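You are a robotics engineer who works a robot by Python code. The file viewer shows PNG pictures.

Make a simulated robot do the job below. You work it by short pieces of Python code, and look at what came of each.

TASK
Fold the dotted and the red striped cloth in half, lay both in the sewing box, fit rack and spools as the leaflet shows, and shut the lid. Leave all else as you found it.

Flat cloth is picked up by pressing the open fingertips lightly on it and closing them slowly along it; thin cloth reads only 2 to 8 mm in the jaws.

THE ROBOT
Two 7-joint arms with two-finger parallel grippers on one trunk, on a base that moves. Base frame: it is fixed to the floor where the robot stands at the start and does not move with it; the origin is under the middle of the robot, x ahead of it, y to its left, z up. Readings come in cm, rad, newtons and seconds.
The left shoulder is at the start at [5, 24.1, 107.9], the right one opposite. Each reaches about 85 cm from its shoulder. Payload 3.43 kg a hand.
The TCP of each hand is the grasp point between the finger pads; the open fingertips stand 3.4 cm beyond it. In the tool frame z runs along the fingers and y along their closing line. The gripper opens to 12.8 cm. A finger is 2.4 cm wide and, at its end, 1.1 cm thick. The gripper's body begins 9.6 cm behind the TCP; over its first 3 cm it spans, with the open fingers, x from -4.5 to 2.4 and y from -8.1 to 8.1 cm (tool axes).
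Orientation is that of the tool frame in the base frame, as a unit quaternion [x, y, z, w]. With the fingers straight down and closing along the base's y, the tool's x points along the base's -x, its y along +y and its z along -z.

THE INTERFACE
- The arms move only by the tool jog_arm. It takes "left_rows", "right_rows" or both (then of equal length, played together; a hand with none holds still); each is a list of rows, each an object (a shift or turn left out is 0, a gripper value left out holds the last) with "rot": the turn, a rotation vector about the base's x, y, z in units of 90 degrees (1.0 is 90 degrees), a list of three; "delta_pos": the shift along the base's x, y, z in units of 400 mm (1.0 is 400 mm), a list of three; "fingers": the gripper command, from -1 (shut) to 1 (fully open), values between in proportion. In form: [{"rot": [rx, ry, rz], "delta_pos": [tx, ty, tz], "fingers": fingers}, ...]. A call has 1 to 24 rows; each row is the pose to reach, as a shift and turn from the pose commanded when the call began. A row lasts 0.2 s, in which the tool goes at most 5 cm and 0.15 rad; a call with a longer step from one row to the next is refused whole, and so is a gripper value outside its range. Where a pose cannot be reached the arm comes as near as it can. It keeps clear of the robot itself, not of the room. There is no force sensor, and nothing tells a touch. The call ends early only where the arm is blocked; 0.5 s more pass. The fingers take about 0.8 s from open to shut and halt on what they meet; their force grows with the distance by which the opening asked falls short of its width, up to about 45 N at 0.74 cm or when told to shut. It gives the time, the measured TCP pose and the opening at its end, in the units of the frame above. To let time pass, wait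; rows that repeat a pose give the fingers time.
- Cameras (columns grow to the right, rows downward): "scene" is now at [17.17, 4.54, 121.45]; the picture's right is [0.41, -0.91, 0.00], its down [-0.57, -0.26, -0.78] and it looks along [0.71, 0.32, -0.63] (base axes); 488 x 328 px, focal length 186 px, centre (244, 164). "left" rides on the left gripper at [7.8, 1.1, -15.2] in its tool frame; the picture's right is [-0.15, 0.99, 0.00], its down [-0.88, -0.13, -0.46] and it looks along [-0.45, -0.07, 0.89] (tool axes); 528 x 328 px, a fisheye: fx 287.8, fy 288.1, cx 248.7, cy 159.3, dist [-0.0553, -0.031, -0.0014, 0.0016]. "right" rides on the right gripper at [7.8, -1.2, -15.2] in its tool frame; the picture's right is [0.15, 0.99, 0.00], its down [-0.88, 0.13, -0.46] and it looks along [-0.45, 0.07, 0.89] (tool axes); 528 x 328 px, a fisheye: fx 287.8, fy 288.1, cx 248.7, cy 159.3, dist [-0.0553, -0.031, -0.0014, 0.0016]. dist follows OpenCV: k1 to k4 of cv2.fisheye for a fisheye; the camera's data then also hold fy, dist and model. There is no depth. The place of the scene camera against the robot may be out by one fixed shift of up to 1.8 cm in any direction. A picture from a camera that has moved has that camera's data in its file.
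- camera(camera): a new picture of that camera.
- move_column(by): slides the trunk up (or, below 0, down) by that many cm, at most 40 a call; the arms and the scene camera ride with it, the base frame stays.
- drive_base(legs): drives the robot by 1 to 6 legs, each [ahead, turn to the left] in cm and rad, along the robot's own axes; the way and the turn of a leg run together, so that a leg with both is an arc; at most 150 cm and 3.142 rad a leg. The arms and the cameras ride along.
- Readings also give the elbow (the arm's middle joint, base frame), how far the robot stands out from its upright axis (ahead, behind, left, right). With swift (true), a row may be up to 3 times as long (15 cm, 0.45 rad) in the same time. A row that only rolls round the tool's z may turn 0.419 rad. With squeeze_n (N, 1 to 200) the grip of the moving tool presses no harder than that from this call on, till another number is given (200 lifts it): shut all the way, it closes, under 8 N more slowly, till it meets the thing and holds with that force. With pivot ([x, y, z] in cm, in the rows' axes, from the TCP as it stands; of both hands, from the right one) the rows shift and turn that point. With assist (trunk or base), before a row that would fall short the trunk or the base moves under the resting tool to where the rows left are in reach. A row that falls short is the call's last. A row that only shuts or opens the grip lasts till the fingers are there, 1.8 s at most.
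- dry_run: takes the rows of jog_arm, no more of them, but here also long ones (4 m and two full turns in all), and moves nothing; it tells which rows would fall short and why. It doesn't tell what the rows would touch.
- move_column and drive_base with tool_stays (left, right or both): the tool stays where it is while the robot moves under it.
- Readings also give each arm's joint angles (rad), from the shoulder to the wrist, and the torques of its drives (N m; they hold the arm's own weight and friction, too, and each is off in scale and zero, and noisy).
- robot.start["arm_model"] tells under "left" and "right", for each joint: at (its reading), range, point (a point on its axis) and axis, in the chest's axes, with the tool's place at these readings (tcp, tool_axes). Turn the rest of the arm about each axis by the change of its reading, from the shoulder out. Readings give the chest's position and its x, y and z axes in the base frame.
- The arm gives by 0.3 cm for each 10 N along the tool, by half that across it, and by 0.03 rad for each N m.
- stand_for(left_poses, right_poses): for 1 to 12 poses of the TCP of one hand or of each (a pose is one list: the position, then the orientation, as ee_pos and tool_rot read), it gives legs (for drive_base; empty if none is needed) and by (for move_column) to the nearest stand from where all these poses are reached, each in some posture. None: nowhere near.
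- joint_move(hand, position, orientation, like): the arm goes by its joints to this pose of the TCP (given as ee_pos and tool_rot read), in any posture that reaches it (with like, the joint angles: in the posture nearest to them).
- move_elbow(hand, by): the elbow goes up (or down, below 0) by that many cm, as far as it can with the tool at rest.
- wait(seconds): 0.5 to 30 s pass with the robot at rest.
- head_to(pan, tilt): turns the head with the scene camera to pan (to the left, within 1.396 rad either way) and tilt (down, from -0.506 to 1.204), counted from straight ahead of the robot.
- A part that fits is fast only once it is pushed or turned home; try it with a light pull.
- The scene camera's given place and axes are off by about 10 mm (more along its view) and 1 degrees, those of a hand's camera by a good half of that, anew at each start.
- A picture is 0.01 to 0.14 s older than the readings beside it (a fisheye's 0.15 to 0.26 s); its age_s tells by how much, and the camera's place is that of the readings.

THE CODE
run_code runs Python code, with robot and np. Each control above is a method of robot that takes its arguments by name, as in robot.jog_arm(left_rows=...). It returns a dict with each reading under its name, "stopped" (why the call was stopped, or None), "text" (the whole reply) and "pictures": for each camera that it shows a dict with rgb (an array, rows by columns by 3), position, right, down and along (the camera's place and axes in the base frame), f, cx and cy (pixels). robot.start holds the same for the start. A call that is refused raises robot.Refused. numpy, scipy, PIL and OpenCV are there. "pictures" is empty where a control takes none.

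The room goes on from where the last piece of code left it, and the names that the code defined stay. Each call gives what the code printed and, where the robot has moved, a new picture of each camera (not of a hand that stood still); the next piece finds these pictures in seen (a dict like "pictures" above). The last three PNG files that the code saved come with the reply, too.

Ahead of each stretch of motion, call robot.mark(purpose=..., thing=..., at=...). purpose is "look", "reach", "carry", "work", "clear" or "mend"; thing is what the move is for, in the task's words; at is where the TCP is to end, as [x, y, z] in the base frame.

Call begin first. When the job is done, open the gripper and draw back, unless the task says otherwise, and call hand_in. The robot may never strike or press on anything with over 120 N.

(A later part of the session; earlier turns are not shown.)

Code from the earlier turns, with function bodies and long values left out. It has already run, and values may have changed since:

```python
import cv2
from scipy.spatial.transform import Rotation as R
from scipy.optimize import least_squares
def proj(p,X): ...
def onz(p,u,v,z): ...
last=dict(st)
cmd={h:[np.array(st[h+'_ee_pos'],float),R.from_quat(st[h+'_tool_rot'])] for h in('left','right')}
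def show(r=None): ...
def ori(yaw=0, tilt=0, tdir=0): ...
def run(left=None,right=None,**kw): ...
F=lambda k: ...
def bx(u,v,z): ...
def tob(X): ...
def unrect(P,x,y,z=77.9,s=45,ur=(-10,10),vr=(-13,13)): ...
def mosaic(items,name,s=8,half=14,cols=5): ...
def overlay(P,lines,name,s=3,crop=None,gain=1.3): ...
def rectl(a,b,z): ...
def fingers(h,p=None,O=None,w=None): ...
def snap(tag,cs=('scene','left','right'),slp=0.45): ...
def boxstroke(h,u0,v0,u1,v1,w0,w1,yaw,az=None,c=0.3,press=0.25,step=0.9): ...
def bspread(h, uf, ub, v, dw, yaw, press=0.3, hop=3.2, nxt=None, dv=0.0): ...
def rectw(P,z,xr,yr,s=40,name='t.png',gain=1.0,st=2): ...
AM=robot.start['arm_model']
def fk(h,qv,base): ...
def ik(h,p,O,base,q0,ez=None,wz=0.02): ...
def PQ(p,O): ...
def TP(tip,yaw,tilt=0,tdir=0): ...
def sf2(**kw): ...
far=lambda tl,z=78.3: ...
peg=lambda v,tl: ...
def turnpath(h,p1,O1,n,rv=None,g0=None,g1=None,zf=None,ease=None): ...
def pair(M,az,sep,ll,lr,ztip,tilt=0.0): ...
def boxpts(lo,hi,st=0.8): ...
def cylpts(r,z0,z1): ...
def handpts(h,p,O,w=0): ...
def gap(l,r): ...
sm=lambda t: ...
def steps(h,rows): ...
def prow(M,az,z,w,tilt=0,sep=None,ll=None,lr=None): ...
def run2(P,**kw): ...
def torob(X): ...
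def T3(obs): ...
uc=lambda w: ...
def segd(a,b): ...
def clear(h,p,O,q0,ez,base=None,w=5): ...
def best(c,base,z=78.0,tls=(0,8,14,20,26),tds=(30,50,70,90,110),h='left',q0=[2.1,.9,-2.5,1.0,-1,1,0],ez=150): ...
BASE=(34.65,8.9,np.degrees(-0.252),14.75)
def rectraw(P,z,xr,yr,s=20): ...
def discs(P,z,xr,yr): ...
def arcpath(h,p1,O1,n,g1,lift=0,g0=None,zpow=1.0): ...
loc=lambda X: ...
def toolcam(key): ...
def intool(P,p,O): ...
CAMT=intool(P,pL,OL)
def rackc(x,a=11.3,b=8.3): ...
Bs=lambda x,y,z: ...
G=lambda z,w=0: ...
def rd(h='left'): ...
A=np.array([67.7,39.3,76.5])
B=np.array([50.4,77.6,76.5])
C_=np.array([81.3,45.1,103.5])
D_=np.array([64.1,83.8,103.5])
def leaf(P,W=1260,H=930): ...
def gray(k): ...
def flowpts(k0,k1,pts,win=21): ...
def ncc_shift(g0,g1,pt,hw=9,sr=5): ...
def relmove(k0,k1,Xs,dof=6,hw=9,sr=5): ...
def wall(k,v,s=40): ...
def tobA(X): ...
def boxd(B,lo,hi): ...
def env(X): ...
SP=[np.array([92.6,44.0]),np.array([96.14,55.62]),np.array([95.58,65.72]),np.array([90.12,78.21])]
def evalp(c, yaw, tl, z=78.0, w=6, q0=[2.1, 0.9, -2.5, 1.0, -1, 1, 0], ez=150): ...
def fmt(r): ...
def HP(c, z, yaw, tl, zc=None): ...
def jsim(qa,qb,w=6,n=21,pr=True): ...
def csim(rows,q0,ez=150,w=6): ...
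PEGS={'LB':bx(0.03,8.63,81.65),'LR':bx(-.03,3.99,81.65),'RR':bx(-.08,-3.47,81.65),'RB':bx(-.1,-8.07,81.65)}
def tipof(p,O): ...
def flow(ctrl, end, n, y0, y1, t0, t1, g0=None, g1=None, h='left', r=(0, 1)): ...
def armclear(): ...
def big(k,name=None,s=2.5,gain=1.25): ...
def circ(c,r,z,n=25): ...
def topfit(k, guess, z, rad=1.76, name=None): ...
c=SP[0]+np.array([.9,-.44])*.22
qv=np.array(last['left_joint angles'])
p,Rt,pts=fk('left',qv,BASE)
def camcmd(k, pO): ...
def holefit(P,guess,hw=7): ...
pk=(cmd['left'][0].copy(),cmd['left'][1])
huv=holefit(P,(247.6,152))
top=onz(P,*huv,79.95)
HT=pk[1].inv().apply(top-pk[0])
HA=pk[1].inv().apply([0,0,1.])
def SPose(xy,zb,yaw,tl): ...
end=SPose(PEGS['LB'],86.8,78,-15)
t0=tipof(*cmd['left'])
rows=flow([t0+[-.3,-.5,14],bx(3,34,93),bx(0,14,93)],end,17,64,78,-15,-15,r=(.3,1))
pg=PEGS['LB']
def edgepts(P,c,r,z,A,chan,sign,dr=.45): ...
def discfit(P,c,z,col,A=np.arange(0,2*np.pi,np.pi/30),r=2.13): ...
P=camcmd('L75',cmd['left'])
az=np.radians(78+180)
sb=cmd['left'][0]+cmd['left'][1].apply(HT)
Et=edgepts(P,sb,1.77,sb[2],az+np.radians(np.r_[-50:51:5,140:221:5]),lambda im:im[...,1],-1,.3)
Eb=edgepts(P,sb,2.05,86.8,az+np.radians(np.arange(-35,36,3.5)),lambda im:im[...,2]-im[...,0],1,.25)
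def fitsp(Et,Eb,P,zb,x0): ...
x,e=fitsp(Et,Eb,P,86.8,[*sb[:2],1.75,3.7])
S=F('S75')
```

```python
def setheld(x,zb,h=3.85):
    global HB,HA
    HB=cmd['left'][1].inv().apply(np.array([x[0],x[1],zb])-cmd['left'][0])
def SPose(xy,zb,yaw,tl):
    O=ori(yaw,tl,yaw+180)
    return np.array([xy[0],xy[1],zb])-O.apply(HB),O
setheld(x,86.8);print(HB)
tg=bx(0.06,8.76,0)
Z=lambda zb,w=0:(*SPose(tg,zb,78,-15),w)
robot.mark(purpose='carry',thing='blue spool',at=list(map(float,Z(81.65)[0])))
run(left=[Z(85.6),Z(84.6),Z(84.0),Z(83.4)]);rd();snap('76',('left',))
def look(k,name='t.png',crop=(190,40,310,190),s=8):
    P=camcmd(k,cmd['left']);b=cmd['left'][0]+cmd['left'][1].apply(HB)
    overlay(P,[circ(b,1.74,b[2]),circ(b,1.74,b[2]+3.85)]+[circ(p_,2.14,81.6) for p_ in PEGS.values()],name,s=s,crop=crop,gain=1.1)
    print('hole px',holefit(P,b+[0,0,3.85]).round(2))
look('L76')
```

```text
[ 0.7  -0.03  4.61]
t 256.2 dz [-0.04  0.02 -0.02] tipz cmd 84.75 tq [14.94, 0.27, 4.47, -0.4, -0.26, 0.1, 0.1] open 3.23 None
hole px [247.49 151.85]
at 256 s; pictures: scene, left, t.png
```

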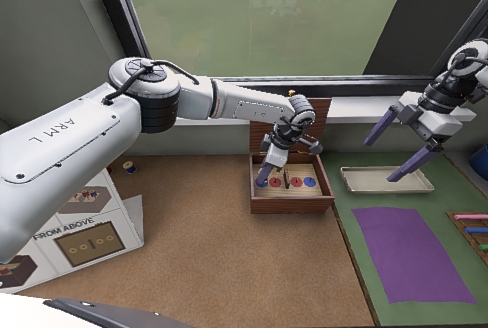

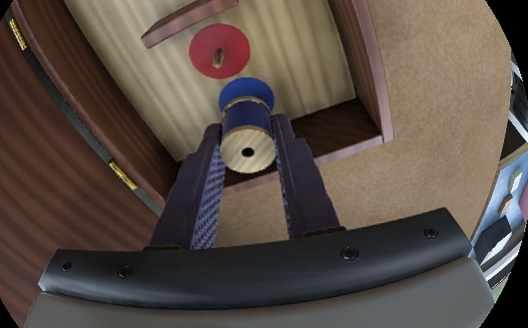

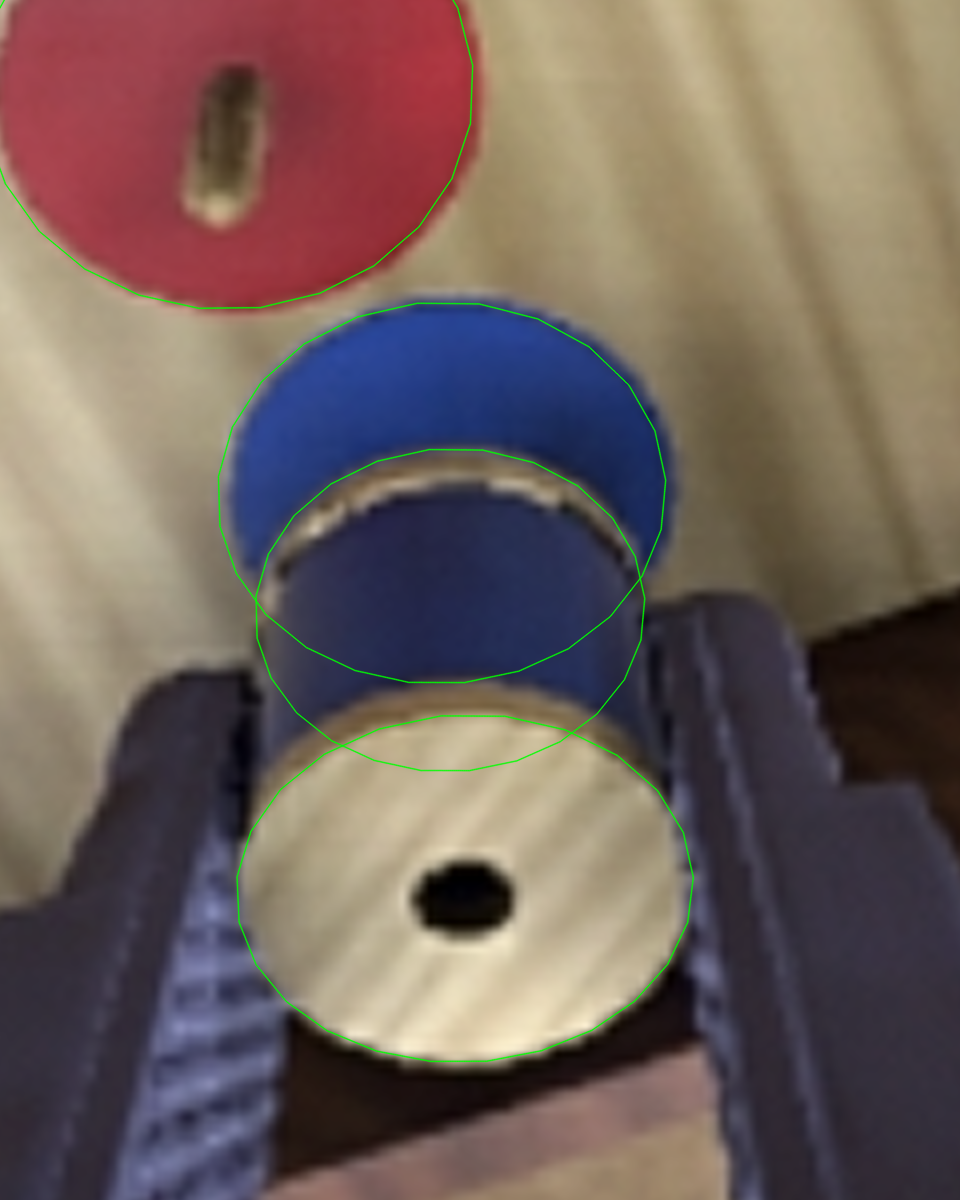

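```python
tg=bx(0.0,8.72,0)
robot.mark(purpose='work',thing='blue spool',at=list(map(float,Z(81.6)[0])))
run(left=[Z(82.7),Z(82.1),Z(81.7)]);rd();snap('77',('left',));look('L77')
```

```text
t 257.1 dz [0.01 0.01 0.05] tipz cmd 83.05 tq [15.17, 0.44, 4.57, -0.19, -0.24, 0.07, 0.17] open 3.23 None
hole px [247.48 151.89]
at 257 s; pictures: scene, left, t.png
```

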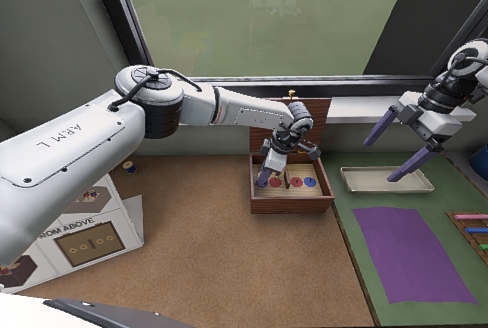

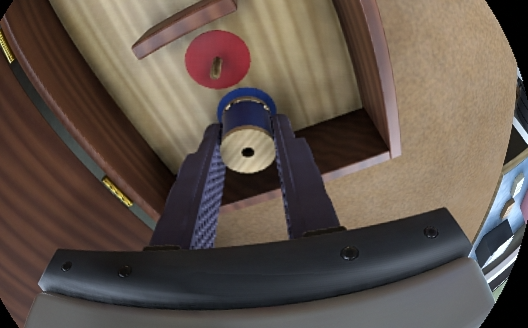

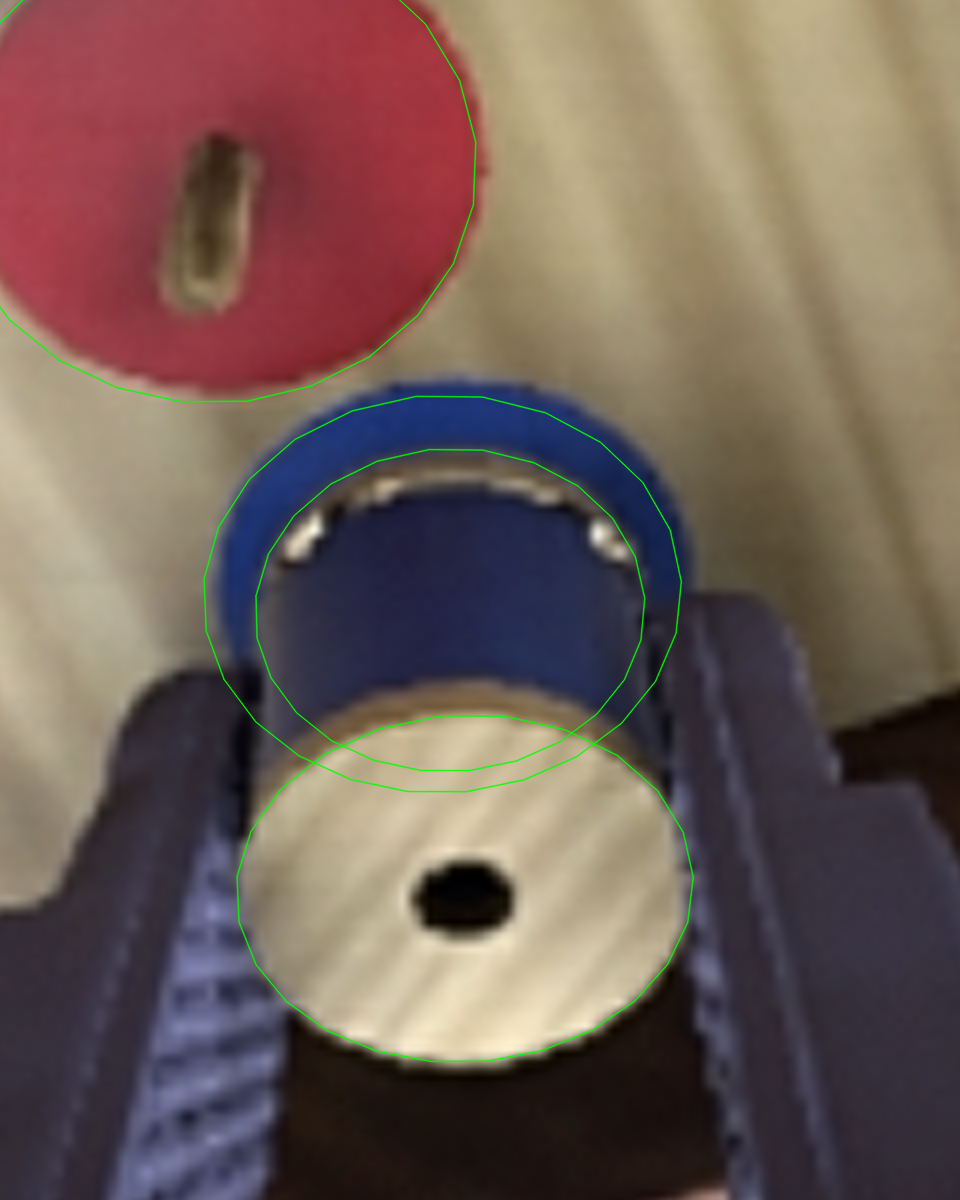

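```python
def rackpts(k,pO,excl=3.2):
    P=F(k);out=[]
    cand=[p_+2.14*np.array([np.cos(a),np.sin(a),0]) for p_ in PEGS.values() for a in np.arange(0,6.2,.52)]+[bx(u,v,81.6) for u in(-8.35,8.35) for v in np.arange(-10,11.1,1.5)]+[bx(u,v,81.6) for u in(-6.5,-4.5,4.5,6.5) for v in np.arange(-9,10,2.)]+[bx(u,v+.25,86.1) for u in(-9,9.2) for v in np.arange(-11,11.1,1.5)]
    for X in cand:
        u,v=proj(P,X)
        if not(20<u<508 and 18<v<215): continue
        if v>88 and abs(u-246)<38+(v-88)*.55: continue
        out.append(X)
    return out
RP=rackpts('L77',cmd['left'])
run(left=[Z(81.3),Z(81.1)]);rd();snap('78',('left',));print(relmove('L77','L78',RP,3,sr=8),holefit(F('L78'),(247.5,152)))
run(left=[Z(80.7),Z(80.3)]);rd();snap('79',('left',));print(relmove('L77','L79',RP,3,sr=8),holefit(F('L79'),(247.5,152)))
look('L79')
```

```text
t 257.8 dz [-0.1   0.02  0.43] tipz cmd 82.45 tq [11.9, 0.28, 4.01, 0.38, -0.29, -0.55, 0.23] open 3.23 None
(55, array([ 0.  ,  0.06, -0.58]), array([], dtype=float64), np.float64(0.87)) [247.53 151.9 ]
t 258.4 dz [-0.1   0.02  1.22] tipz cmd 81.65 tq [5.81, -0.6, 1.78, 0.13, -0.23, -1.93, 0.13] open 3.23 None
(57, array([ 0.  ,  0.06, -0.58]), array([], dtype=float64), np.float64(0.95)) [247.5  151.92]
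hole px [247.5  151.92]
at 258 s; pictures: scene, left, t.png
```

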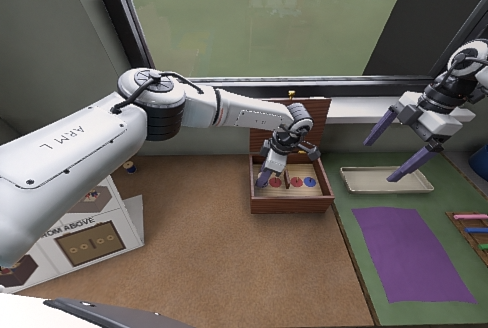

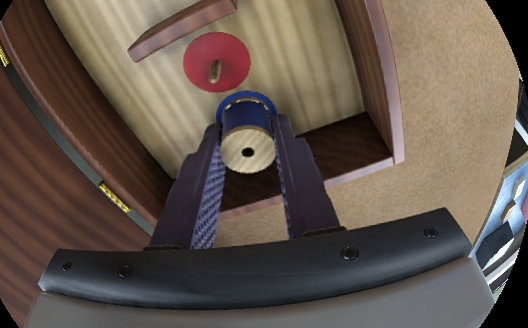

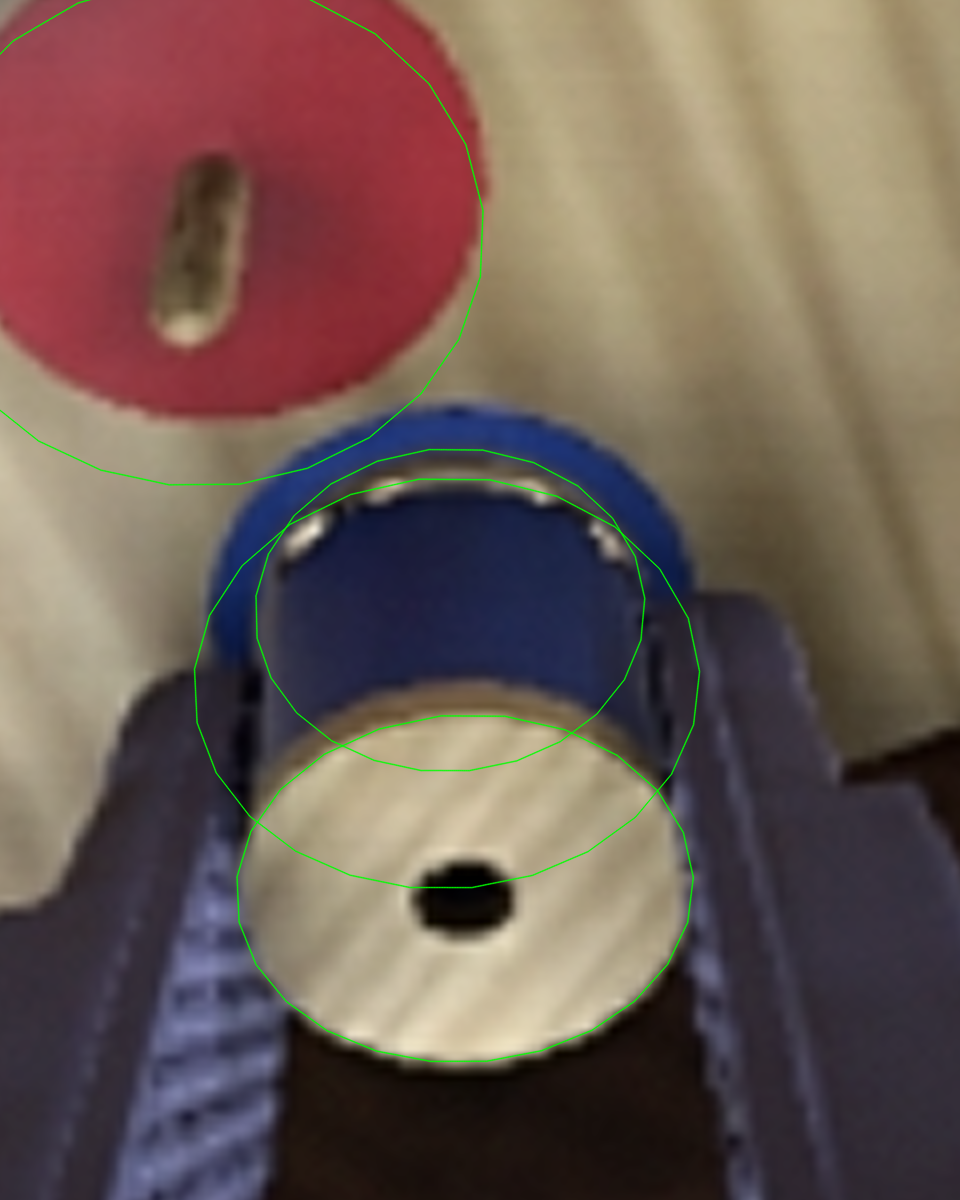

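```python
run(left=[Z(81.2),Z(81.8)]);rd();snap('80',('left',))
RPr=[X for X in RP if X[2]<83];RPb=[X for X in RP if X[2]>83]
print('rack',relmove('L79','L80',RPr,3,sr=8),relmove('L79','L80',RPr,6,sr=8),'box',relmove('L79','L80',RPb,3,sr=8),holefit(F('L80'),(247.5,152)))
print('77->79 rack',relmove('L77','L79',RPr,6,sr=8),'box',relmove('L77','L79',RPb,3,sr=8))
look('L80')
```

```text
t 259.2 dz [-0.06  0.06  0.23] tipz cmd 83.15 tq [14.95, 0.25, 4.58, -0.6, -0.15, 0.16, 0.13] open 3.23 None
rack (44, array([ 0.01, -0.01,  0.21]), array([], dtype=float64), np.float64(0.7)) (44, array([ 0.01, -0.01,  0.2 ]), array([-0.09,  0.1 ,  0.01]), np.float64(0.7)) box (14, array([ 0.02, -0.03,  0.22]), array([], dtype=float64), np.float64(1.63)) [247.56 151.91]
77->79 rack (44, array([ 0.01,  0.06, -0.56]), array([ 0.08, -0.08, -0.04]), np.float64(0.94)) box (13, array([ 0.  ,  0.09, -0.59]), array([], dtype=float64), np.float64(0.99))
hole px [247.56 151.91]
at 259 s; pictures: scene, left, t.png
```

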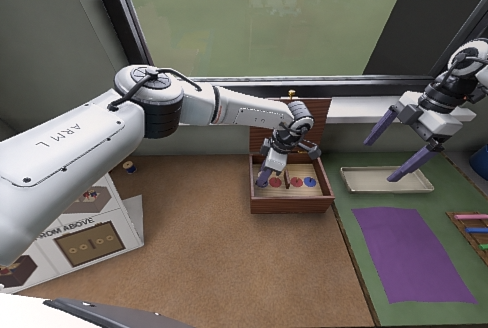

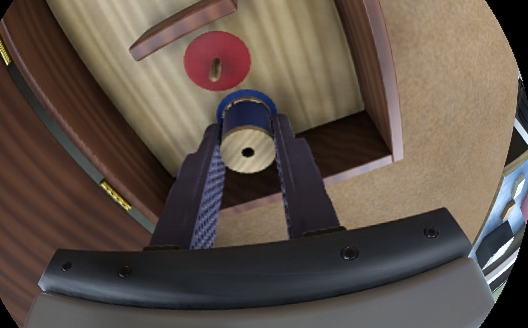

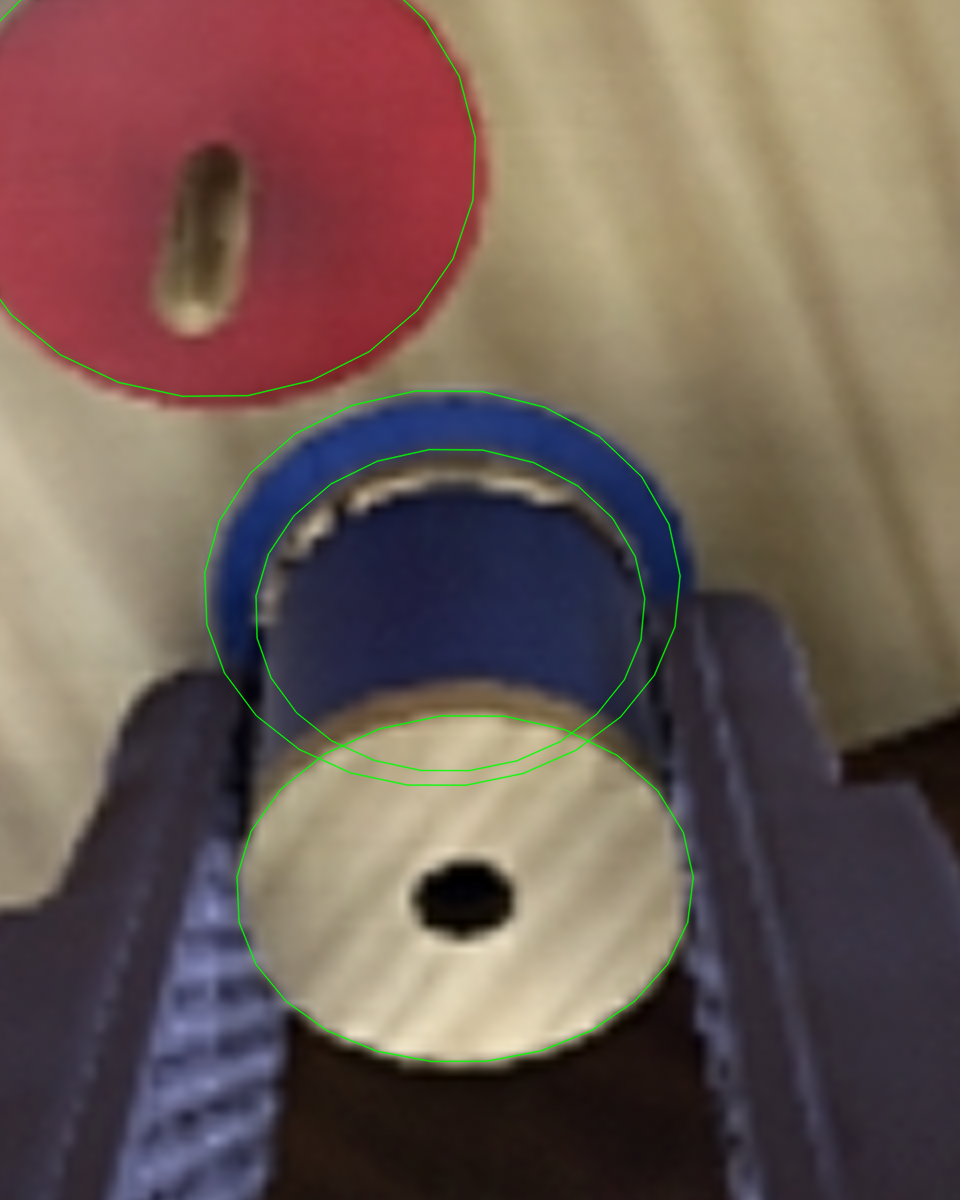

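```python
run(left=[Z(82.2)]);rd();snap('81',('left',))
print('rack',relmove('L80','L81',RPr,6,sr=8),'box',relmove('L80','L81',RPb,3,sr=8),holefit(F('L81'),(247.5,152)))
```

```text
t 259.7 dz [ 0.09 -0.1   0.21] tipz cmd 83.55 tq [14.67, 0.52, 5.06, -0.5, -0.15, 0.19, 0.04] open 3.23 None
rack (45, array([0.02, 0.02, 0.31]), array([-0.13,  0.05, -0.21]), np.float64(0.78)) box (14, array([0.  , 0.03, 0.35]), array([], dtype=float64), np.float64(1.2)) [247.57 151.92]
at 260 s; pictures: scene, left
```

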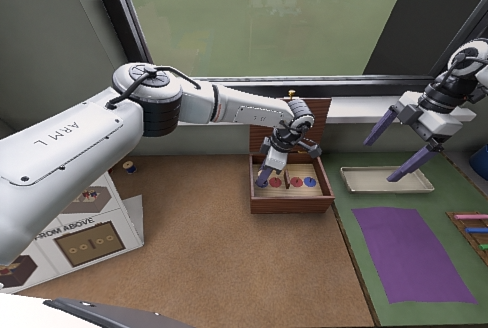

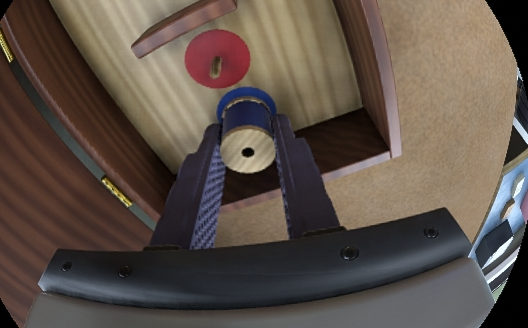

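```python
tg=bx(0.0,8.70,0)
robot.mark(purpose='work',thing='blue spool',at=list(map(float,Z(81.6)[0])))
run(left=[Z(83.6),Z(84.8),Z(84.2),Z(83.3),Z(82.2),Z(81.4),Z(80.8)]);rd();snap('82',('left',))
print('rack',relmove('L79','L82',RPr,3,sr=8),holefit(F('L82'),(247.5,152)))
```

```text
t 261.4 dz [-0.02 -0.01  0.53] tipz cmd 82.15 tq [9.14, -0.46, 2.85, -0.07, -0.04, -1.05, 0.22] open 3.23 None
rack (44, array([-0.02,  0.03, -0.02]), array([], dtype=float64), np.float64(0.74)) [247.57 151.92]
at 261 s; pictures: scene, left
```

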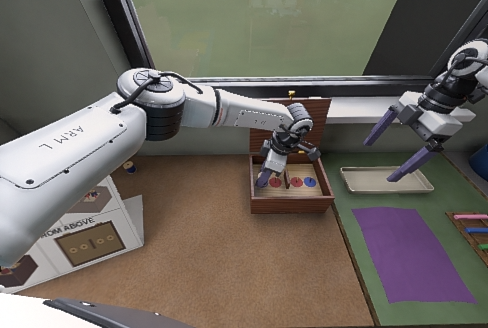

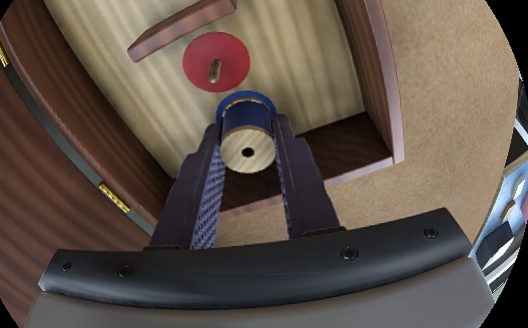

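```python
SP[1]=np.array([95.76,55.97])
def ikq3(p,O,q0,q3):
    rg=np.array(AM['left']['range']);Om=O.as_matrix()
    def f(qv):
        t,Rt,pts=fk('left',qv,BASE)
        return np.r_[t-p,30*R.from_matrix(Om.T@Rt).as_rotvec(),3*(qv[2]-q3)]
    s=least_squares(f,np.clip(q0,rg[:,0]+.01,rg[:,1]-.01),bounds=(rg[:,0],rg[:,1]))
    return s.x,np.linalg.norm(s.fun[:6]),fk('left',s.x,BASE)[2]
def opt(c,yaw,tl,z=78.3,w=5.5):
    p,O=HP(c,z,yaw,tl);E={k:99 for k in('wall','sill','leaf')}
    for dz in(0,3,6,9,12):
        e=env(handpts('left',p+[0,0,dz],O,w));E={k:min(E[k],e[k]) for k in E}
    if min(E.values())<2.3: return None
    wr=p-O.apply([0,0,23.6]);re=np.linalg.norm(wr-[45.5,31,122.3])
    if re>60.0: return None
    q7=np.radians((-137+yaw-92+180)%360-180);fo=[]
    for q3 in(-1.9,-2.2,-2.55):
        qv,e,pts=ikq3(p,O,[1.6,1.0,q3,1.0,-1,1,q7],q3);fo.append(round(float(segd(pts[3],pts[5])),1))
    return dict(yaw=yaw,tl=tl,fore=fo,q7=round(float(qv[6]),2),reach=round(float(re),1),e=round(float(e),2),**{k:round(float(v),1) for k,v in E.items()})
for i in(1,2,3):
    out=[o for o in(opt(SP[i],y,t) for y in range(0,360,15) for t in(-22,-18,-14,-10,-6,10,14,18,22,26)) if o and o['e']<.1]
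    out.sort(key=lambda o:-min(o['fore'][1]-3.6,o['wall'],o['sill'],o['leaf']));print(i)
    for o in out[:6]+[o for o in out[6:] if o['tl']>0][:4]: print('  ',o)
```

```text
1
   {'yaw': 330, 'tl': -14, 'fore': [7.7, 8.3, 9.1], 'q7': 2.31, 'reach': 55.8, 'e': 0.0, 'wall': 5.0, 'sill': 5.0, 'leaf': 7.7}
   {'yaw': 345, 'tl': -14, 'fore': [7.4, 8.0, 8.7], 'q7': 2.73, 'reach': 54.6, 'e': 0.0, 'wall': 5.9, 'sill': 4.5, 'leaf': 5.0}
   {'yaw': 330, 'tl': -10, 'fore': [8.3, 9.0, 9.8], 'q7': 2.36, 'reach': 56.5, 'e': 0.0, 'wall': 4.3, 'sill': 4.2, 'leaf': 8.6}
   {'yaw': 315, 'tl': -18, 'fore': [7.5, 8.1, 8.9], 'q7': 1.84, 'reach': 57.1, 'e': 0.0, 'wall': 4.1, 'sill': 6.0, 'leaf': 8.4}
   {'yaw': 330, 'tl': -18, 'fore': [7.0, 7.6, 8.3], 'q7': 2.25, 'reach': 55.3, 'e': 0.0, 'wall': 5.1, 'sill': 5.9, 'leaf': 6.8}
   {'yaw': 315, 'tl': -22, 'fore': [6.9, 7.5, 8.2], 'q7': 1.73, 'reach': 57.1, 'e': 0.0, 'wall': 4.6, 'sill': 6.7, 'leaf': 8.0}
   {'yaw': 120, 'tl': 26, 'fore': [6.4, 6.9, 7.5], 'q7': -1.84, 'reach': 59.9, 'e': 0.0, 'wall': 3.6, 'sill': 4.3, 'leaf': 9.7}
   {'yaw': 135, 'tl': 22, 'fore': [6.8, 7.5, 8.2], 'q7': -1.41, 'reach': 57.1, 'e': 0.0, 'wall': 4.6, 'sill': 3.2, 'leaf': 8.0}
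   {'yaw': 135, 'tl': 26, 'fore': [6.1, 6.7, 7.4], 'q7': -1.53, 'reach': 57.1, 'e': 0.0, 'wall': 4.5, 'sill': 4.5, 'leaf': 7.3}
   {'yaw': 150, 'tl': 22, 'fore': [6.2, 6.7, 7.4], 'q7': -0.99, 'reach': 54.8, 'e': 0.0, 'wall': 4.9, 'sill': 3.1, 'leaf': 5.6}
2
   {'yaw': 0, 'tl': -10, 'fore': [8.1, 8.7, 9.2], 'q7': 2.58, 'reach': 59.9, 'e': 0.0, 'wall': 5.4, 'sill': 8.6, 'leaf': 8.3}
   {'yaw': 15, 'tl': -10, 'fore': [8.2, 8.8, 9.5], 'q7': 2.94, 'reach': 59.3, 'e': 0.0, 'wall': 5.0, 'sill': 8.1, 'leaf': 7.5}
   {'yaw': 0, 'tl': -14, 'fore': [7.8, 8.4, 9.0], 'q7': 2.61, 'reach': 58.7, 'e': 0.0, 'wall': 6.3, 'sill': 9.1, 'leaf': 7.0}
   {'yaw': 345, 'tl': -14, 'fore': [7.7, 8.2, 8.7], 'q7': 2.21, 'reach': 59.8, 'e': 0.0, 'wall': 5.5, 'sill': 10.6, 'leaf': 8.8}
   {'yaw': 0, 'tl': -18, 'fore': [7.1, 7.7, 8.3], 'q7': 2.62, 'reach': 57.6, 'e': 0.0, 'wall': 6.3, 'sill': 9.7, 'leaf': 5.8}
   {'yaw': 345, 'tl': -18, 'fore': [7.2, 7.7, 8.3], 'q7': 2.17, 'reach': 59.0, 'e': 0.0, 'wall': 5.4, 'sill': 11.3, 'leaf': 7.9}
   {'yaw': 165, 'tl': 22, 'fore': [6.5, 7.0, 7.6], 'q7': -1.04, 'reach': 58.4, 'e': 0.0, 'wall': 4.3, 'sill': 10.3, 'leaf': 7.2}
   {'yaw': 240, 'tl': 22, 'fore': [6.9, 7.6, 8.4], 'q7': 1.29, 'reach': 55.7, 'e': 0.0, 'wall': 3.3, 'sill': 4.8, 'leaf': 6.9}
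   {'yaw': 225, 'tl': 22, 'fore': [6.5, 7.0, 7.8], 'q7': 1.0, 'reach': 54.8, 'e': 0.0, 'wall': 3.2, 'sill': 6.8, 'leaf': 5.6}
   {'yaw': 165, 'tl': 18, 'fore': [7.2, 7.7, 8.3], 'q7': -0.97, 'reach': 59.0, 'e': 0.0, 'wall': 3.1, 'sill': 9.7, 'leaf': 8.9}
3
   {'yaw': 75, 'tl': -22, 'fore': [6.6, 7.1, 7.6], 'q7': -2.16, 'reach': 59.7, 'e': 0.0, 'wall': 6.8, 'sill': 16.4, 'leaf': 7.9}
   {'yaw': 255, 'tl': 22, 'fore': [6.6, 7.1, 7.6], 'q7': 0.98, 'reach': 59.7, 'e': 0.0, 'wall': 6.8, 'sill': 16.4, 'leaf': 8.9}
   {'yaw': 225, 'tl': 18, 'fore': [6.5, 6.9, 7.4], 'q7': 0.14, 'reach': 59.9, 'e': 0.0, 'wall': 6.9, 'sill': 19.8, 'leaf': 7.6}
   {'yaw': 60, 'tl': -22, 'fore': [6.3, 6.8, 7.3], 'q7': -2.43, 'reach': 58.7, 'e': 0.0, 'wall': 8.1, 'sill': 17.9, 'leaf': 5.3}
   {'yaw': 240, 'tl': 22, 'fore': [6.3, 6.8, 7.3], 'q7': 0.72, 'reach': 58.7, 'e': 0.0, 'wall': 8.0, 'sill': 17.9, 'leaf': 7.0}
   {'yaw': 255, 'tl': 26, 'fore': [6.1, 6.7, 7.3], 'q7': 1.19, 'reach': 58.7, 'e': 0.0, 'wall': 7.1, 'sill': 15.4, 'leaf': 7.6}
   {'yaw': 225, 'tl': 22, 'fore': [6.0, 6.4, 6.8], 'q7': 0.31, 'reach': 58.5, 'e': 0.0, 'wall': 7.9, 'sill': 19.6, 'leaf': 5.6}
   {'yaw': 210, 'tl': 22, 'fore': [5.6, 6.0, 6.4], 'q7': -0.2, 'reach': 58.9, 'e': 0.0, 'wall': 8.1, 'sill': 21.5, 'leaf': 5.0}
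   {'yaw': 240, 'tl': 26, 'fore': [5.6, 6.0, 6.6], 'q7': 0.95, 'reach': 57.5, 'e': 0.0, 'wall': 8.6, 'sill': 17.4, 'leaf': 5.3}
   {'yaw': 225, 'tl': 26, 'fore': [5.1, 5.4, 5.8], 'q7': 0.52, 'reach': 57.2, 'e': 0.0, 'wall': 8.9, 'sill': 19.5, 'leaf': 3.7}
at 261 s; pictures: none, as the robot has not moved
```

```python
def flow2(start,ctrl,end,n,y0,y1,t0,t1,g0=None,g1=None,r=(0,1),h='left'):
    keep=cmd[h];cmd[h]=[start[0],start[1]]
    try: return flow(ctrl,end,n,y0,y1,t0,t1,g0,g1,h,r)
    finally: cmd[h]=keep
def csim3(rows,q0,q3=-2.05,w=6,pr=False):
    out=[];qv=np.array(q0)
    for p,O,g in rows:
        qv,e,pts=ikq3(p,O,qv,q3);E=env(handpts('left',p,O,g or w));E['fore']=segd(pts[3],pts[5]);E['-e']=-e;E['-reach']=-np.linalg.norm(pts[5]-pts[1]);out.append(E)
        if pr: print(tob(tipof(p,O)).round(1),{k:round(float(v),1) for k,v in E.items()})
    return {k:round(float(min(o[k] for o in out)),1) for k in out[0]},np.round(qv,2)
rel=[Z(81.4),Z(81.55,5.2),Z(81.55,5.2),Z(83.2,5.2)]
end=HP(SP[1]+[-.5,0],86.5,135,23)
t0=tipof(*rel[-1][:2])
rows=rel+flow2(rel[-1],[t0+[0,-1,13],bx(1,30,94),bx(7,56,95)],end,18,78,135,-15,23,5.2,6.0,r=(.12,.95))
print(steps('left',rows),csim3(rows,last['left_joint angles'],pr=True))
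```

```text
[ 0.1  9.1 82.8] {'wall': 12.1, 'sill': 8.5, 'leaf': 36.8, 'lid': 5.0, 'fore': 28.8, '-e': -0.0, '-reach': -55.1}
[ 0.1  9.1 82.9] {'wall': 12.1, 'sill': 8.5, 'leaf': 37.0, 'lid': 5.4, 'fore': 28.8, '-e': -0.0, '-reach': -55.0}
[ 0.1  9.1 82.9] {'wall': 12.1, 'sill': 8.5, 'leaf': 37.0, 'lid': 5.4, 'fore': 28.8, '-e': -0.0, '-reach': -55.0}
[ 0.1  9.1 84.6] {'wall': 12.1, 'sill': 8.5, 'leaf': 37.0, 'lid': 5.7, 'fore': 29.3, '-e': -0.0, '-reach': -54.6}
[ 0.1  9.1 86.6] {'wall': 12.1, 'sill': 8.7, 'leaf': 37.0, 'lid': 6.0, 'fore': 30.0, '-e': -0.0, '-reach': -54.2}
[ 0.1 10.  88.8] {'wall': 12.1, 'sill': 9.4, 'leaf': 36.3, 'lid': 6.4, 'fore': 30.4, '-e': -0.0, '-reach': -53.3}
[ 0.3 11.9 90.9] {'wall': 11.7, 'sill': 10.2, 'leaf': 34.6, 'lid': 6.7, 'fore': 30.0, '-e': -0.0, '-reach': -51.9}
[ 0.5 14.7 92.3] {'wall': 11.3, 'sill': 9.9, 'leaf': 32.2, 'lid': 7.0, 'fore': 29.0, '-e': -0.0, '-reach': -50.2}
[ 0.9 18.  93.2] {'wall': 10.8, 'sill': 9.5, 'leaf': 29.3, 'lid': 7.0, 'fore': 27.9, '-e': -0.0, '-reach': -48.4}
[ 1.3 21.6 93.7] {'wall': 10.4, 'sill': 9.0, 'leaf': 25.5, 'lid': 8.3, 'fore': 26.5, '-e': -0.0, '-reach': -46.9}
[ 1.8 25.4 94. ] {'wall': 9.8, 'sill': 8.5, 'leaf': 21.5, 'lid': 11.7, 'fore': 24.8, '-e': -0.0, '-reach': -45.7}
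[ 2.4 29.2 94.1] {'wall': 9.1, 'sill': 7.8, 'leaf': 17.4, 'lid': 13.5, 'fore': 23.0, '-e': -0.0, '-reach': -44.9}
[ 3.  33.1 94. ] {'wall': 8.4, 'sill': 7.1, 'leaf': 13.4, 'lid': 16.1, 'fore': 21.3, '-e': -0.0, '-reach': -44.6}
[ 3.7 37.  93.8] {'wall': 7.9, 'sill': 6.5, 'leaf': 9.6, 'lid': 19.7, 'fore': 19.6, '-e': -0.0, '-reach': -44.7}
[ 4.4 40.9 93.5] {'wall': 7.4, 'sill': 5.8, 'leaf': 6.5, 'lid': 23.8, 'fore': 18.3, '-e': -0.0, '-reach': -45.3}
[ 5.2 44.6 93. ] {'wall': 7.0, 'sill': 5.1, 'leaf': 4.4, 'lid': 27.5, 'fore': 17.5, '-e': -0.0, '-reach': -46.3}
[ 6.  48.1 92.4] {'wall': 6.7, 'sill': 4.5, 'leaf': 2.6, 'lid': 31.2, 'fore': 16.9, '-e': -0.0, '-reach': -47.5}
[ 6.9 51.3 91.6] {'wall': 6.4, 'sill': 3.8, 'leaf': 3.7, 'lid': 34.7, 'fore': 16.1, '-e': -0.0, '-reach': -49.0}
[ 7.7 54.2 90.7] {'wall': 6.2, 'sill': 3.7, 'leaf': 5.0, 'lid': 37.8, 'fore': 15.2, '-e': -0.0, '-reach': -50.5}
[ 8.5 56.6 89.5] {'wall': 6.0, 'sill': 5.5, 'leaf': 6.0, 'lid': 40.6, 'fore': 14.2, '-e': -0.0, '-reach': -51.9}
[ 9.3 58.5 88.1] {'wall': 5.5, 'sill': 7.3, 'leaf': 6.6, 'lid': 42.7, 'fore': 13.0, '-e': -0.0, '-reach': -53.1}
[ 9.9 59.5 86.5] {'wall': 4.9, 'sill': 8.4, 'leaf': 7.4, 'lid': 43.6, 'fore': 12.2, '-e': -0.0, '-reach': -54.5}
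(np.float64(4.128670593912623), 0.0899732151680608) ({'wall': 4.9, 'sill': 3.7, 'leaf': 2.6, 'lid': 5.0, 'fore': 12.2, '-e': -0.0, '-reach': -55.1}, array([ 1.62,  1.38, -2.05,  1.07, -0.97,  0.97, -1.06]))
at 261 s; pictures: none, as the robot has not moved
```

```python
mv=flow2(rel[-1],[t0+[0,-1,12],bx(1.5,32,97),bx(9,60,102)],end,18,78,135,-15,23,5.2,6.0,r=(.12,.9))
print(steps('left',rel+mv));cs=csim3(rel+mv,last['left_joint angles']);print(cs)
assert min(cs[0][k] for k in('wall','sill','leaf','lid'))>3.5 and steps('left',rel+mv)[0]<5
robot.mark(purpose='clear',thing='blue spool',at=list(map(float,rel[-1][0])))
run(left=rel)
robot.mark(purpose='reach',thing='second blue spool',at=list(map(float,HP(SP[1],78.3,135,23)[0])))
run(left=mv);show();print(armclear());snap('83')
P=F('L83')
overlay(P,[circ(c,1.74,80.28) for c in SP[1:]]+[[bx(18.6,20,76.43),bx(18.6,90,76.43)],[bx(15,20,97.9),bx(15,55.2,97.9),bx(19,55.2,97.9)]],'t.png',s=3)
```

```text
(np.float64(4.3803241748398944), 0.09567683732179828)
({'wall': 4.9, 'sill': 3.1, 'leaf': 5.8, 'lid': 5.0, 'fore': 12.2, '-e': -0.0, '-reach': -55.1}, array([ 1.62,  1.38, -2.05,  1.07, -0.97,  0.97, -1.06]))
Traceback (most recent call last):
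  File "code170", line 4, in <module>
    assert min(cs[0][k] for k in('wall','sill','leaf','lid'))>3.5 and steps('left',rel+mv)[0]<5
           ^^^^^^^^^^^^^^^^^^^^^^^^^^^^^^^^^^^^^^^^^^^^^^^^^^^^^^^^^^^^^^^^^^^^^^^^^^^^^^^^^^^^
AssertionError
at 261 s; pictures: none, as the robot has not moved
```

```python
bestp=None
for u2 in(6.5,7.5,8.5):
  for z2 in(98,100,102):
    for u1 in(0,1.5):
        mv=flow2(rel[-1],[t0+[0,-1,12],bx(u1,32,97),bx(u2,60,z2)],end,18,78,135,-15,23,5.2,6.0,r=(.12,.9))
        E=[env(handpts('left',r[0],r[1],r[2])) for r in mv[8:]];m=min(min(e[k] for e in E) for k in('wall','sill','leaf'))
        if bestp is None or m>bestp[0]: bestp=(m,u2,z2,u1,mv)
print(bestp[:4]);mv=bestp[4]
cs=csim3(rel+mv,last['left_joint angles']);print(cs,steps('left',rel+mv))
assert min(cs[0][k] for k in('wall','sill','leaf','lid'))>3.5 and steps('left',rel+mv)[0]<5
robot.mark(purpose='clear',thing='blue spool',at=list(map(float,rel[-1][0])))
run(left=rel)
robot.mark(purpose='reach',thing='second blue spool',at=list(map(float,HP(SP[1],78.3,135,23)[0])))
run(left=mv);show();print(armclear());snap('83')
P=F('L83')
overlay(P,[circ(c,1.74,80.28) for c in SP[1:]]+[[bx(18.6,20,76.43),bx(18.6,90,76.43)],[bx(15,20,97.9),bx(15,55.2,97.9),bx(19,55.2,97.9)]],'t.png',s=3)
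```

```text
(np.float64(4.281844897493685), 6.5, 100, 0)
({'wall': 4.9, 'sill': 4.4, 'leaf': 4.3, 'lid': 5.0, 'fore': 12.2, '-e': -0.0, '-reach': -55.1}, array([ 1.62,  1.38, -2.05,  1.07, -0.97,  0.97, -1.06])) (np.float64(4.339824857098473), 0.09567683732179828)
t 267.0 stopped None base [34.7, 8.58, -0.252] chest [34.67, 8.99, 122.74]
left [94.59, 56.56, 89.8] z [ 0.28 -0.27 -0.92] y [-0.71 -0.71 -0.  ] open 5.93 q [1.525, 1.384, -1.932, 1.073, -1.009, 0.977, -1.051] elb [60.04, 58.42, 121.26] tq [6.93, 1.38, 5.12, -0.67, 0.17, -0.41, 0.14]
right [88.25, -29.01, 98.41] z [-0.01  0.14 -0.99] y [-1.   -0.06  0.  ] open 12.78 q [1.593, 0.45, -1.674, 0.829, -1.353, 1.511, 1.63] elb [58.61, -34.02, 123.35] tq [17.85, 0.26, 4.82, 0.29, 0.13, -0.09, 0.05]
(np.float64(11.8), np.float64(22.4), {'wall': 5.0, 'sill': 8.4, 'leaf': 7.3, 'lid': 43.6})
at 267 s; pictures: scene, left, t.png
```

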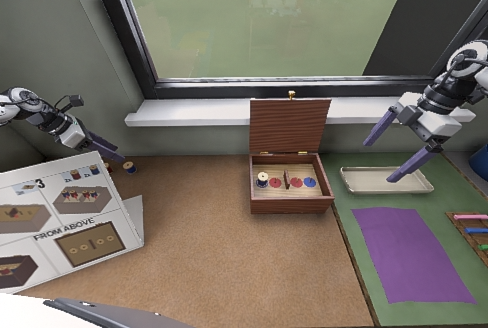

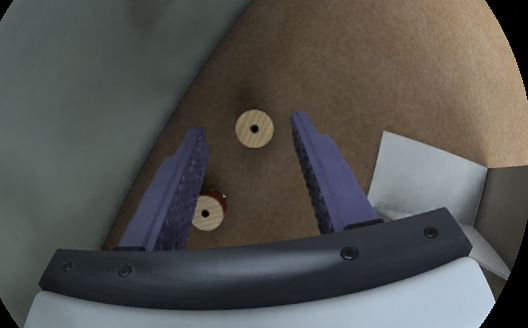

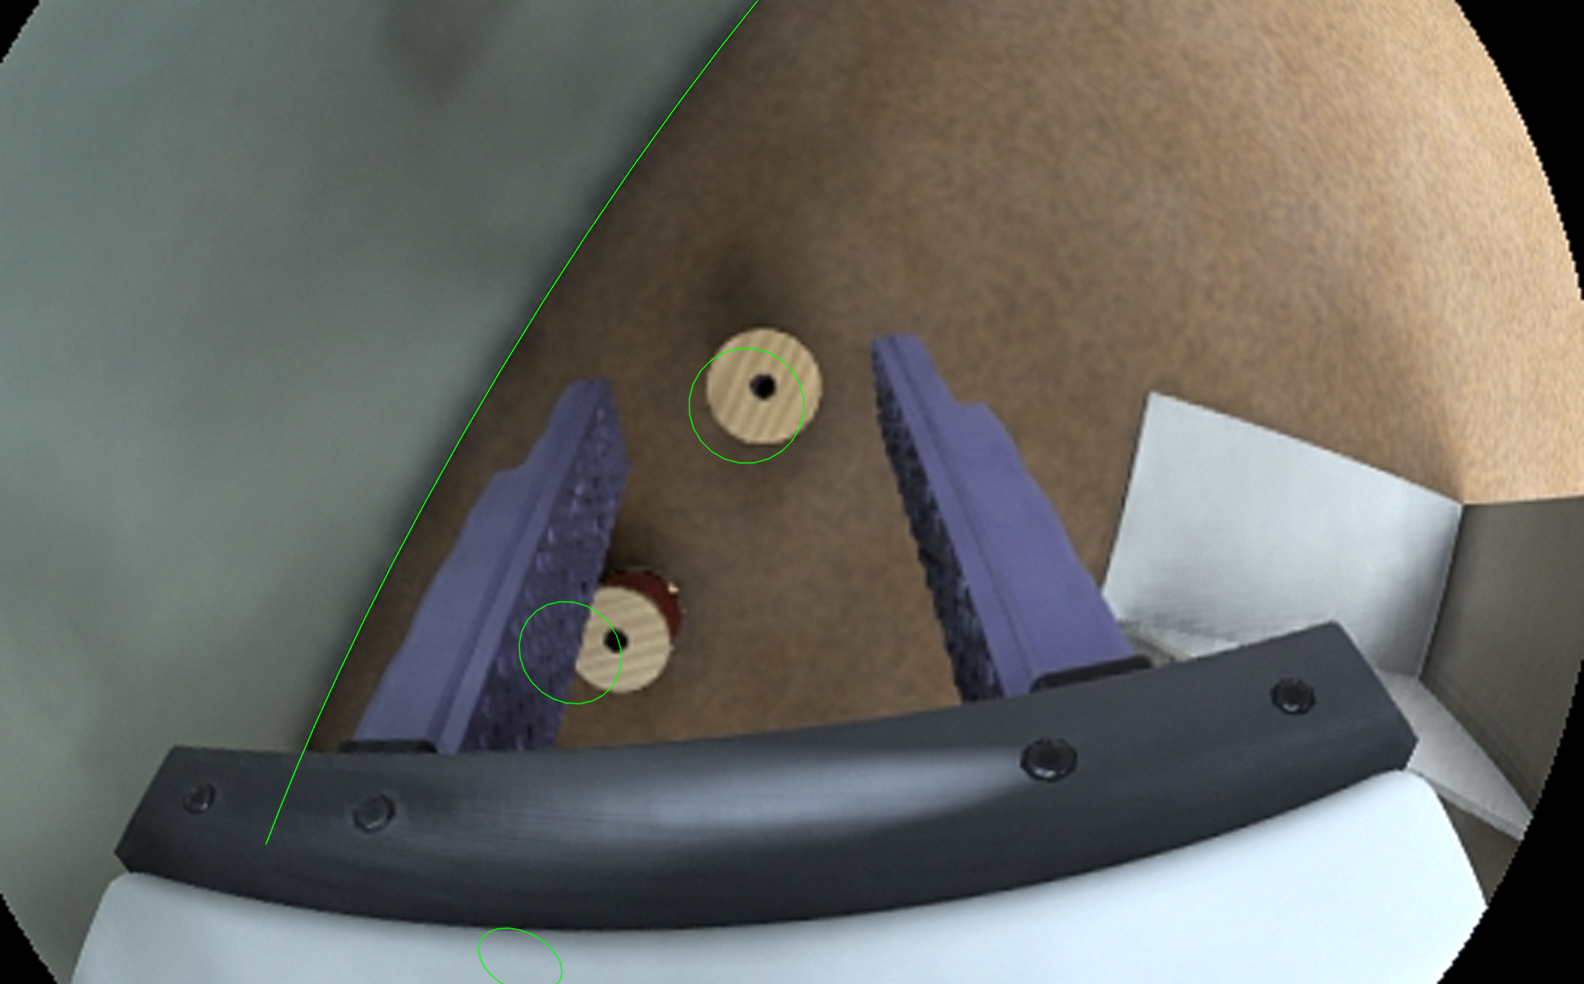

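```python
P=camcmd('L83',cmd['left']);Q=F('L83')
for X in(P,Q):
    print(topfit.__name__,np.round(onz(X,*holefit(X,(254.3,128.4),6),80.28),2),np.round(onz(X,205.3,213.4,80.28),2))
f=topfit('L83',onz(Q,254.3,128.4,80.28),80.28);print(f)
print(T3([(F('L72'),849/3-.33,554/3-.33),(Q,254.3,128.4)]))
SP[1]=(onz(P,254.3,128.4,80.28)[:2]+f[0][:2])/2;SP[2]=onz(Q,205.3,213.4,80.28)[:2];print(SP)
for q3 in(-1.7,-1.9,-2.2):
    print(q3,csim3([(*HP(SP[1],z,135,23),5.8) for z in(84,81,78.4)],last['left_joint angles'],q3))
```

```text
topfit [95.7  55.23 80.28] [94.61 64.33 80.28]
topfit [95.68 55.21 80.28] [94.57 64.37 80.28]
(array([95.69, 55.19,  1.72]), 0.01)
(array([95.53, 55.22, 81.02]), np.float64(1.0))
[array([92.73, 44.37]), array([95.69, 55.2 ]), array([94.57, 64.37]), array([90.12, 78.21])]
-1.7 ({'wall': 4.6, 'sill': 3.0, 'leaf': 7.5, 'lid': 42.6, 'fore': 6.3, '-e': -0.0, '-reach': -56.5}, array([ 1.14,  1.26, -1.7 ,  0.91, -0.9 ,  0.87, -1.18]))
-1.9 ({'wall': 4.6, 'sill': 3.0, 'leaf': 7.5, 'lid': 42.6, 'fore': 6.7, '-e': -0.0, '-reach': -56.5}, array([ 1.26,  1.25, -1.9 ,  0.91, -0.8 ,  0.84, -1.22]))
-2.2 ({'wall': 4.6, 'sill': 3.0, 'leaf': 7.5, 'lid': 42.6, 'fore': 7.3, '-e': -0.0, '-reach': -56.5}, array([ 1.44,  1.22, -2.2 ,  0.91, -0.62,  0.79, -1.29]))
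at 267 s; pictures: none, as the robot has not moved
```

```python
end=HP(SP[1],78.4,135,23)
rows=flow([tipof(*HP(SP[1],83.5,135,23))],end,4,135,135,23,23,5.9,5.6)
print(steps('left',rows))
run(left=rows);show();print(armclear());snap('84',('left','scene'))
P=camcmd('L84',cmd['left']);f=topfit('L84',SP[1],80.28);print(f,onz(P,*holefit(P,[*f[0][:2],80.28]),80.28))
overlay(P,[circ(SP[1],1.74,z) for z in(80.28,)]+fingers('left',*cmd['left'],last['left_opening']),'t.png',s=5,crop=(120,30,380,250))
```

```text
(np.float64(2.387769822197739), 0.0)
t 268.1 stopped None base [34.71, 8.58, -0.252] chest [34.69, 9.0, 122.72]
left [95.16, 55.83, 81.56] z [ 0.28 -0.27 -0.92] y [-0.71 -0.71 -0.  ] open 5.61 q [1.262, 1.237, -1.908, 0.902, -0.785, 0.829, -1.222] elb [63.45, 56.18, 118.58] tq [8.86, 4.94, 4.31, -0.94, 0.21, -0.39, 0.18]
right [88.26, -29.0, 98.42] z [-0.01  0.14 -0.99] y [-1.   -0.06  0.  ] open 12.78 q [1.595, 0.452, -1.674, 0.831, -1.353, 1.511, 1.63] elb [58.61, -34.02, 123.35] tq [17.81, 0.42, 4.83, 0.01, 0.15, 0.0, 0.08]
(np.float64(6.5), np.float64(18.7), {'wall': 4.5, 'sill': 3.0, 'leaf': 7.5, 'lid': 42.6})
(array([95.72, 55.17,  1.69]), 0.004) [95.69 55.35 80.28]
at 268 s; pictures: scene, left, t.png
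```

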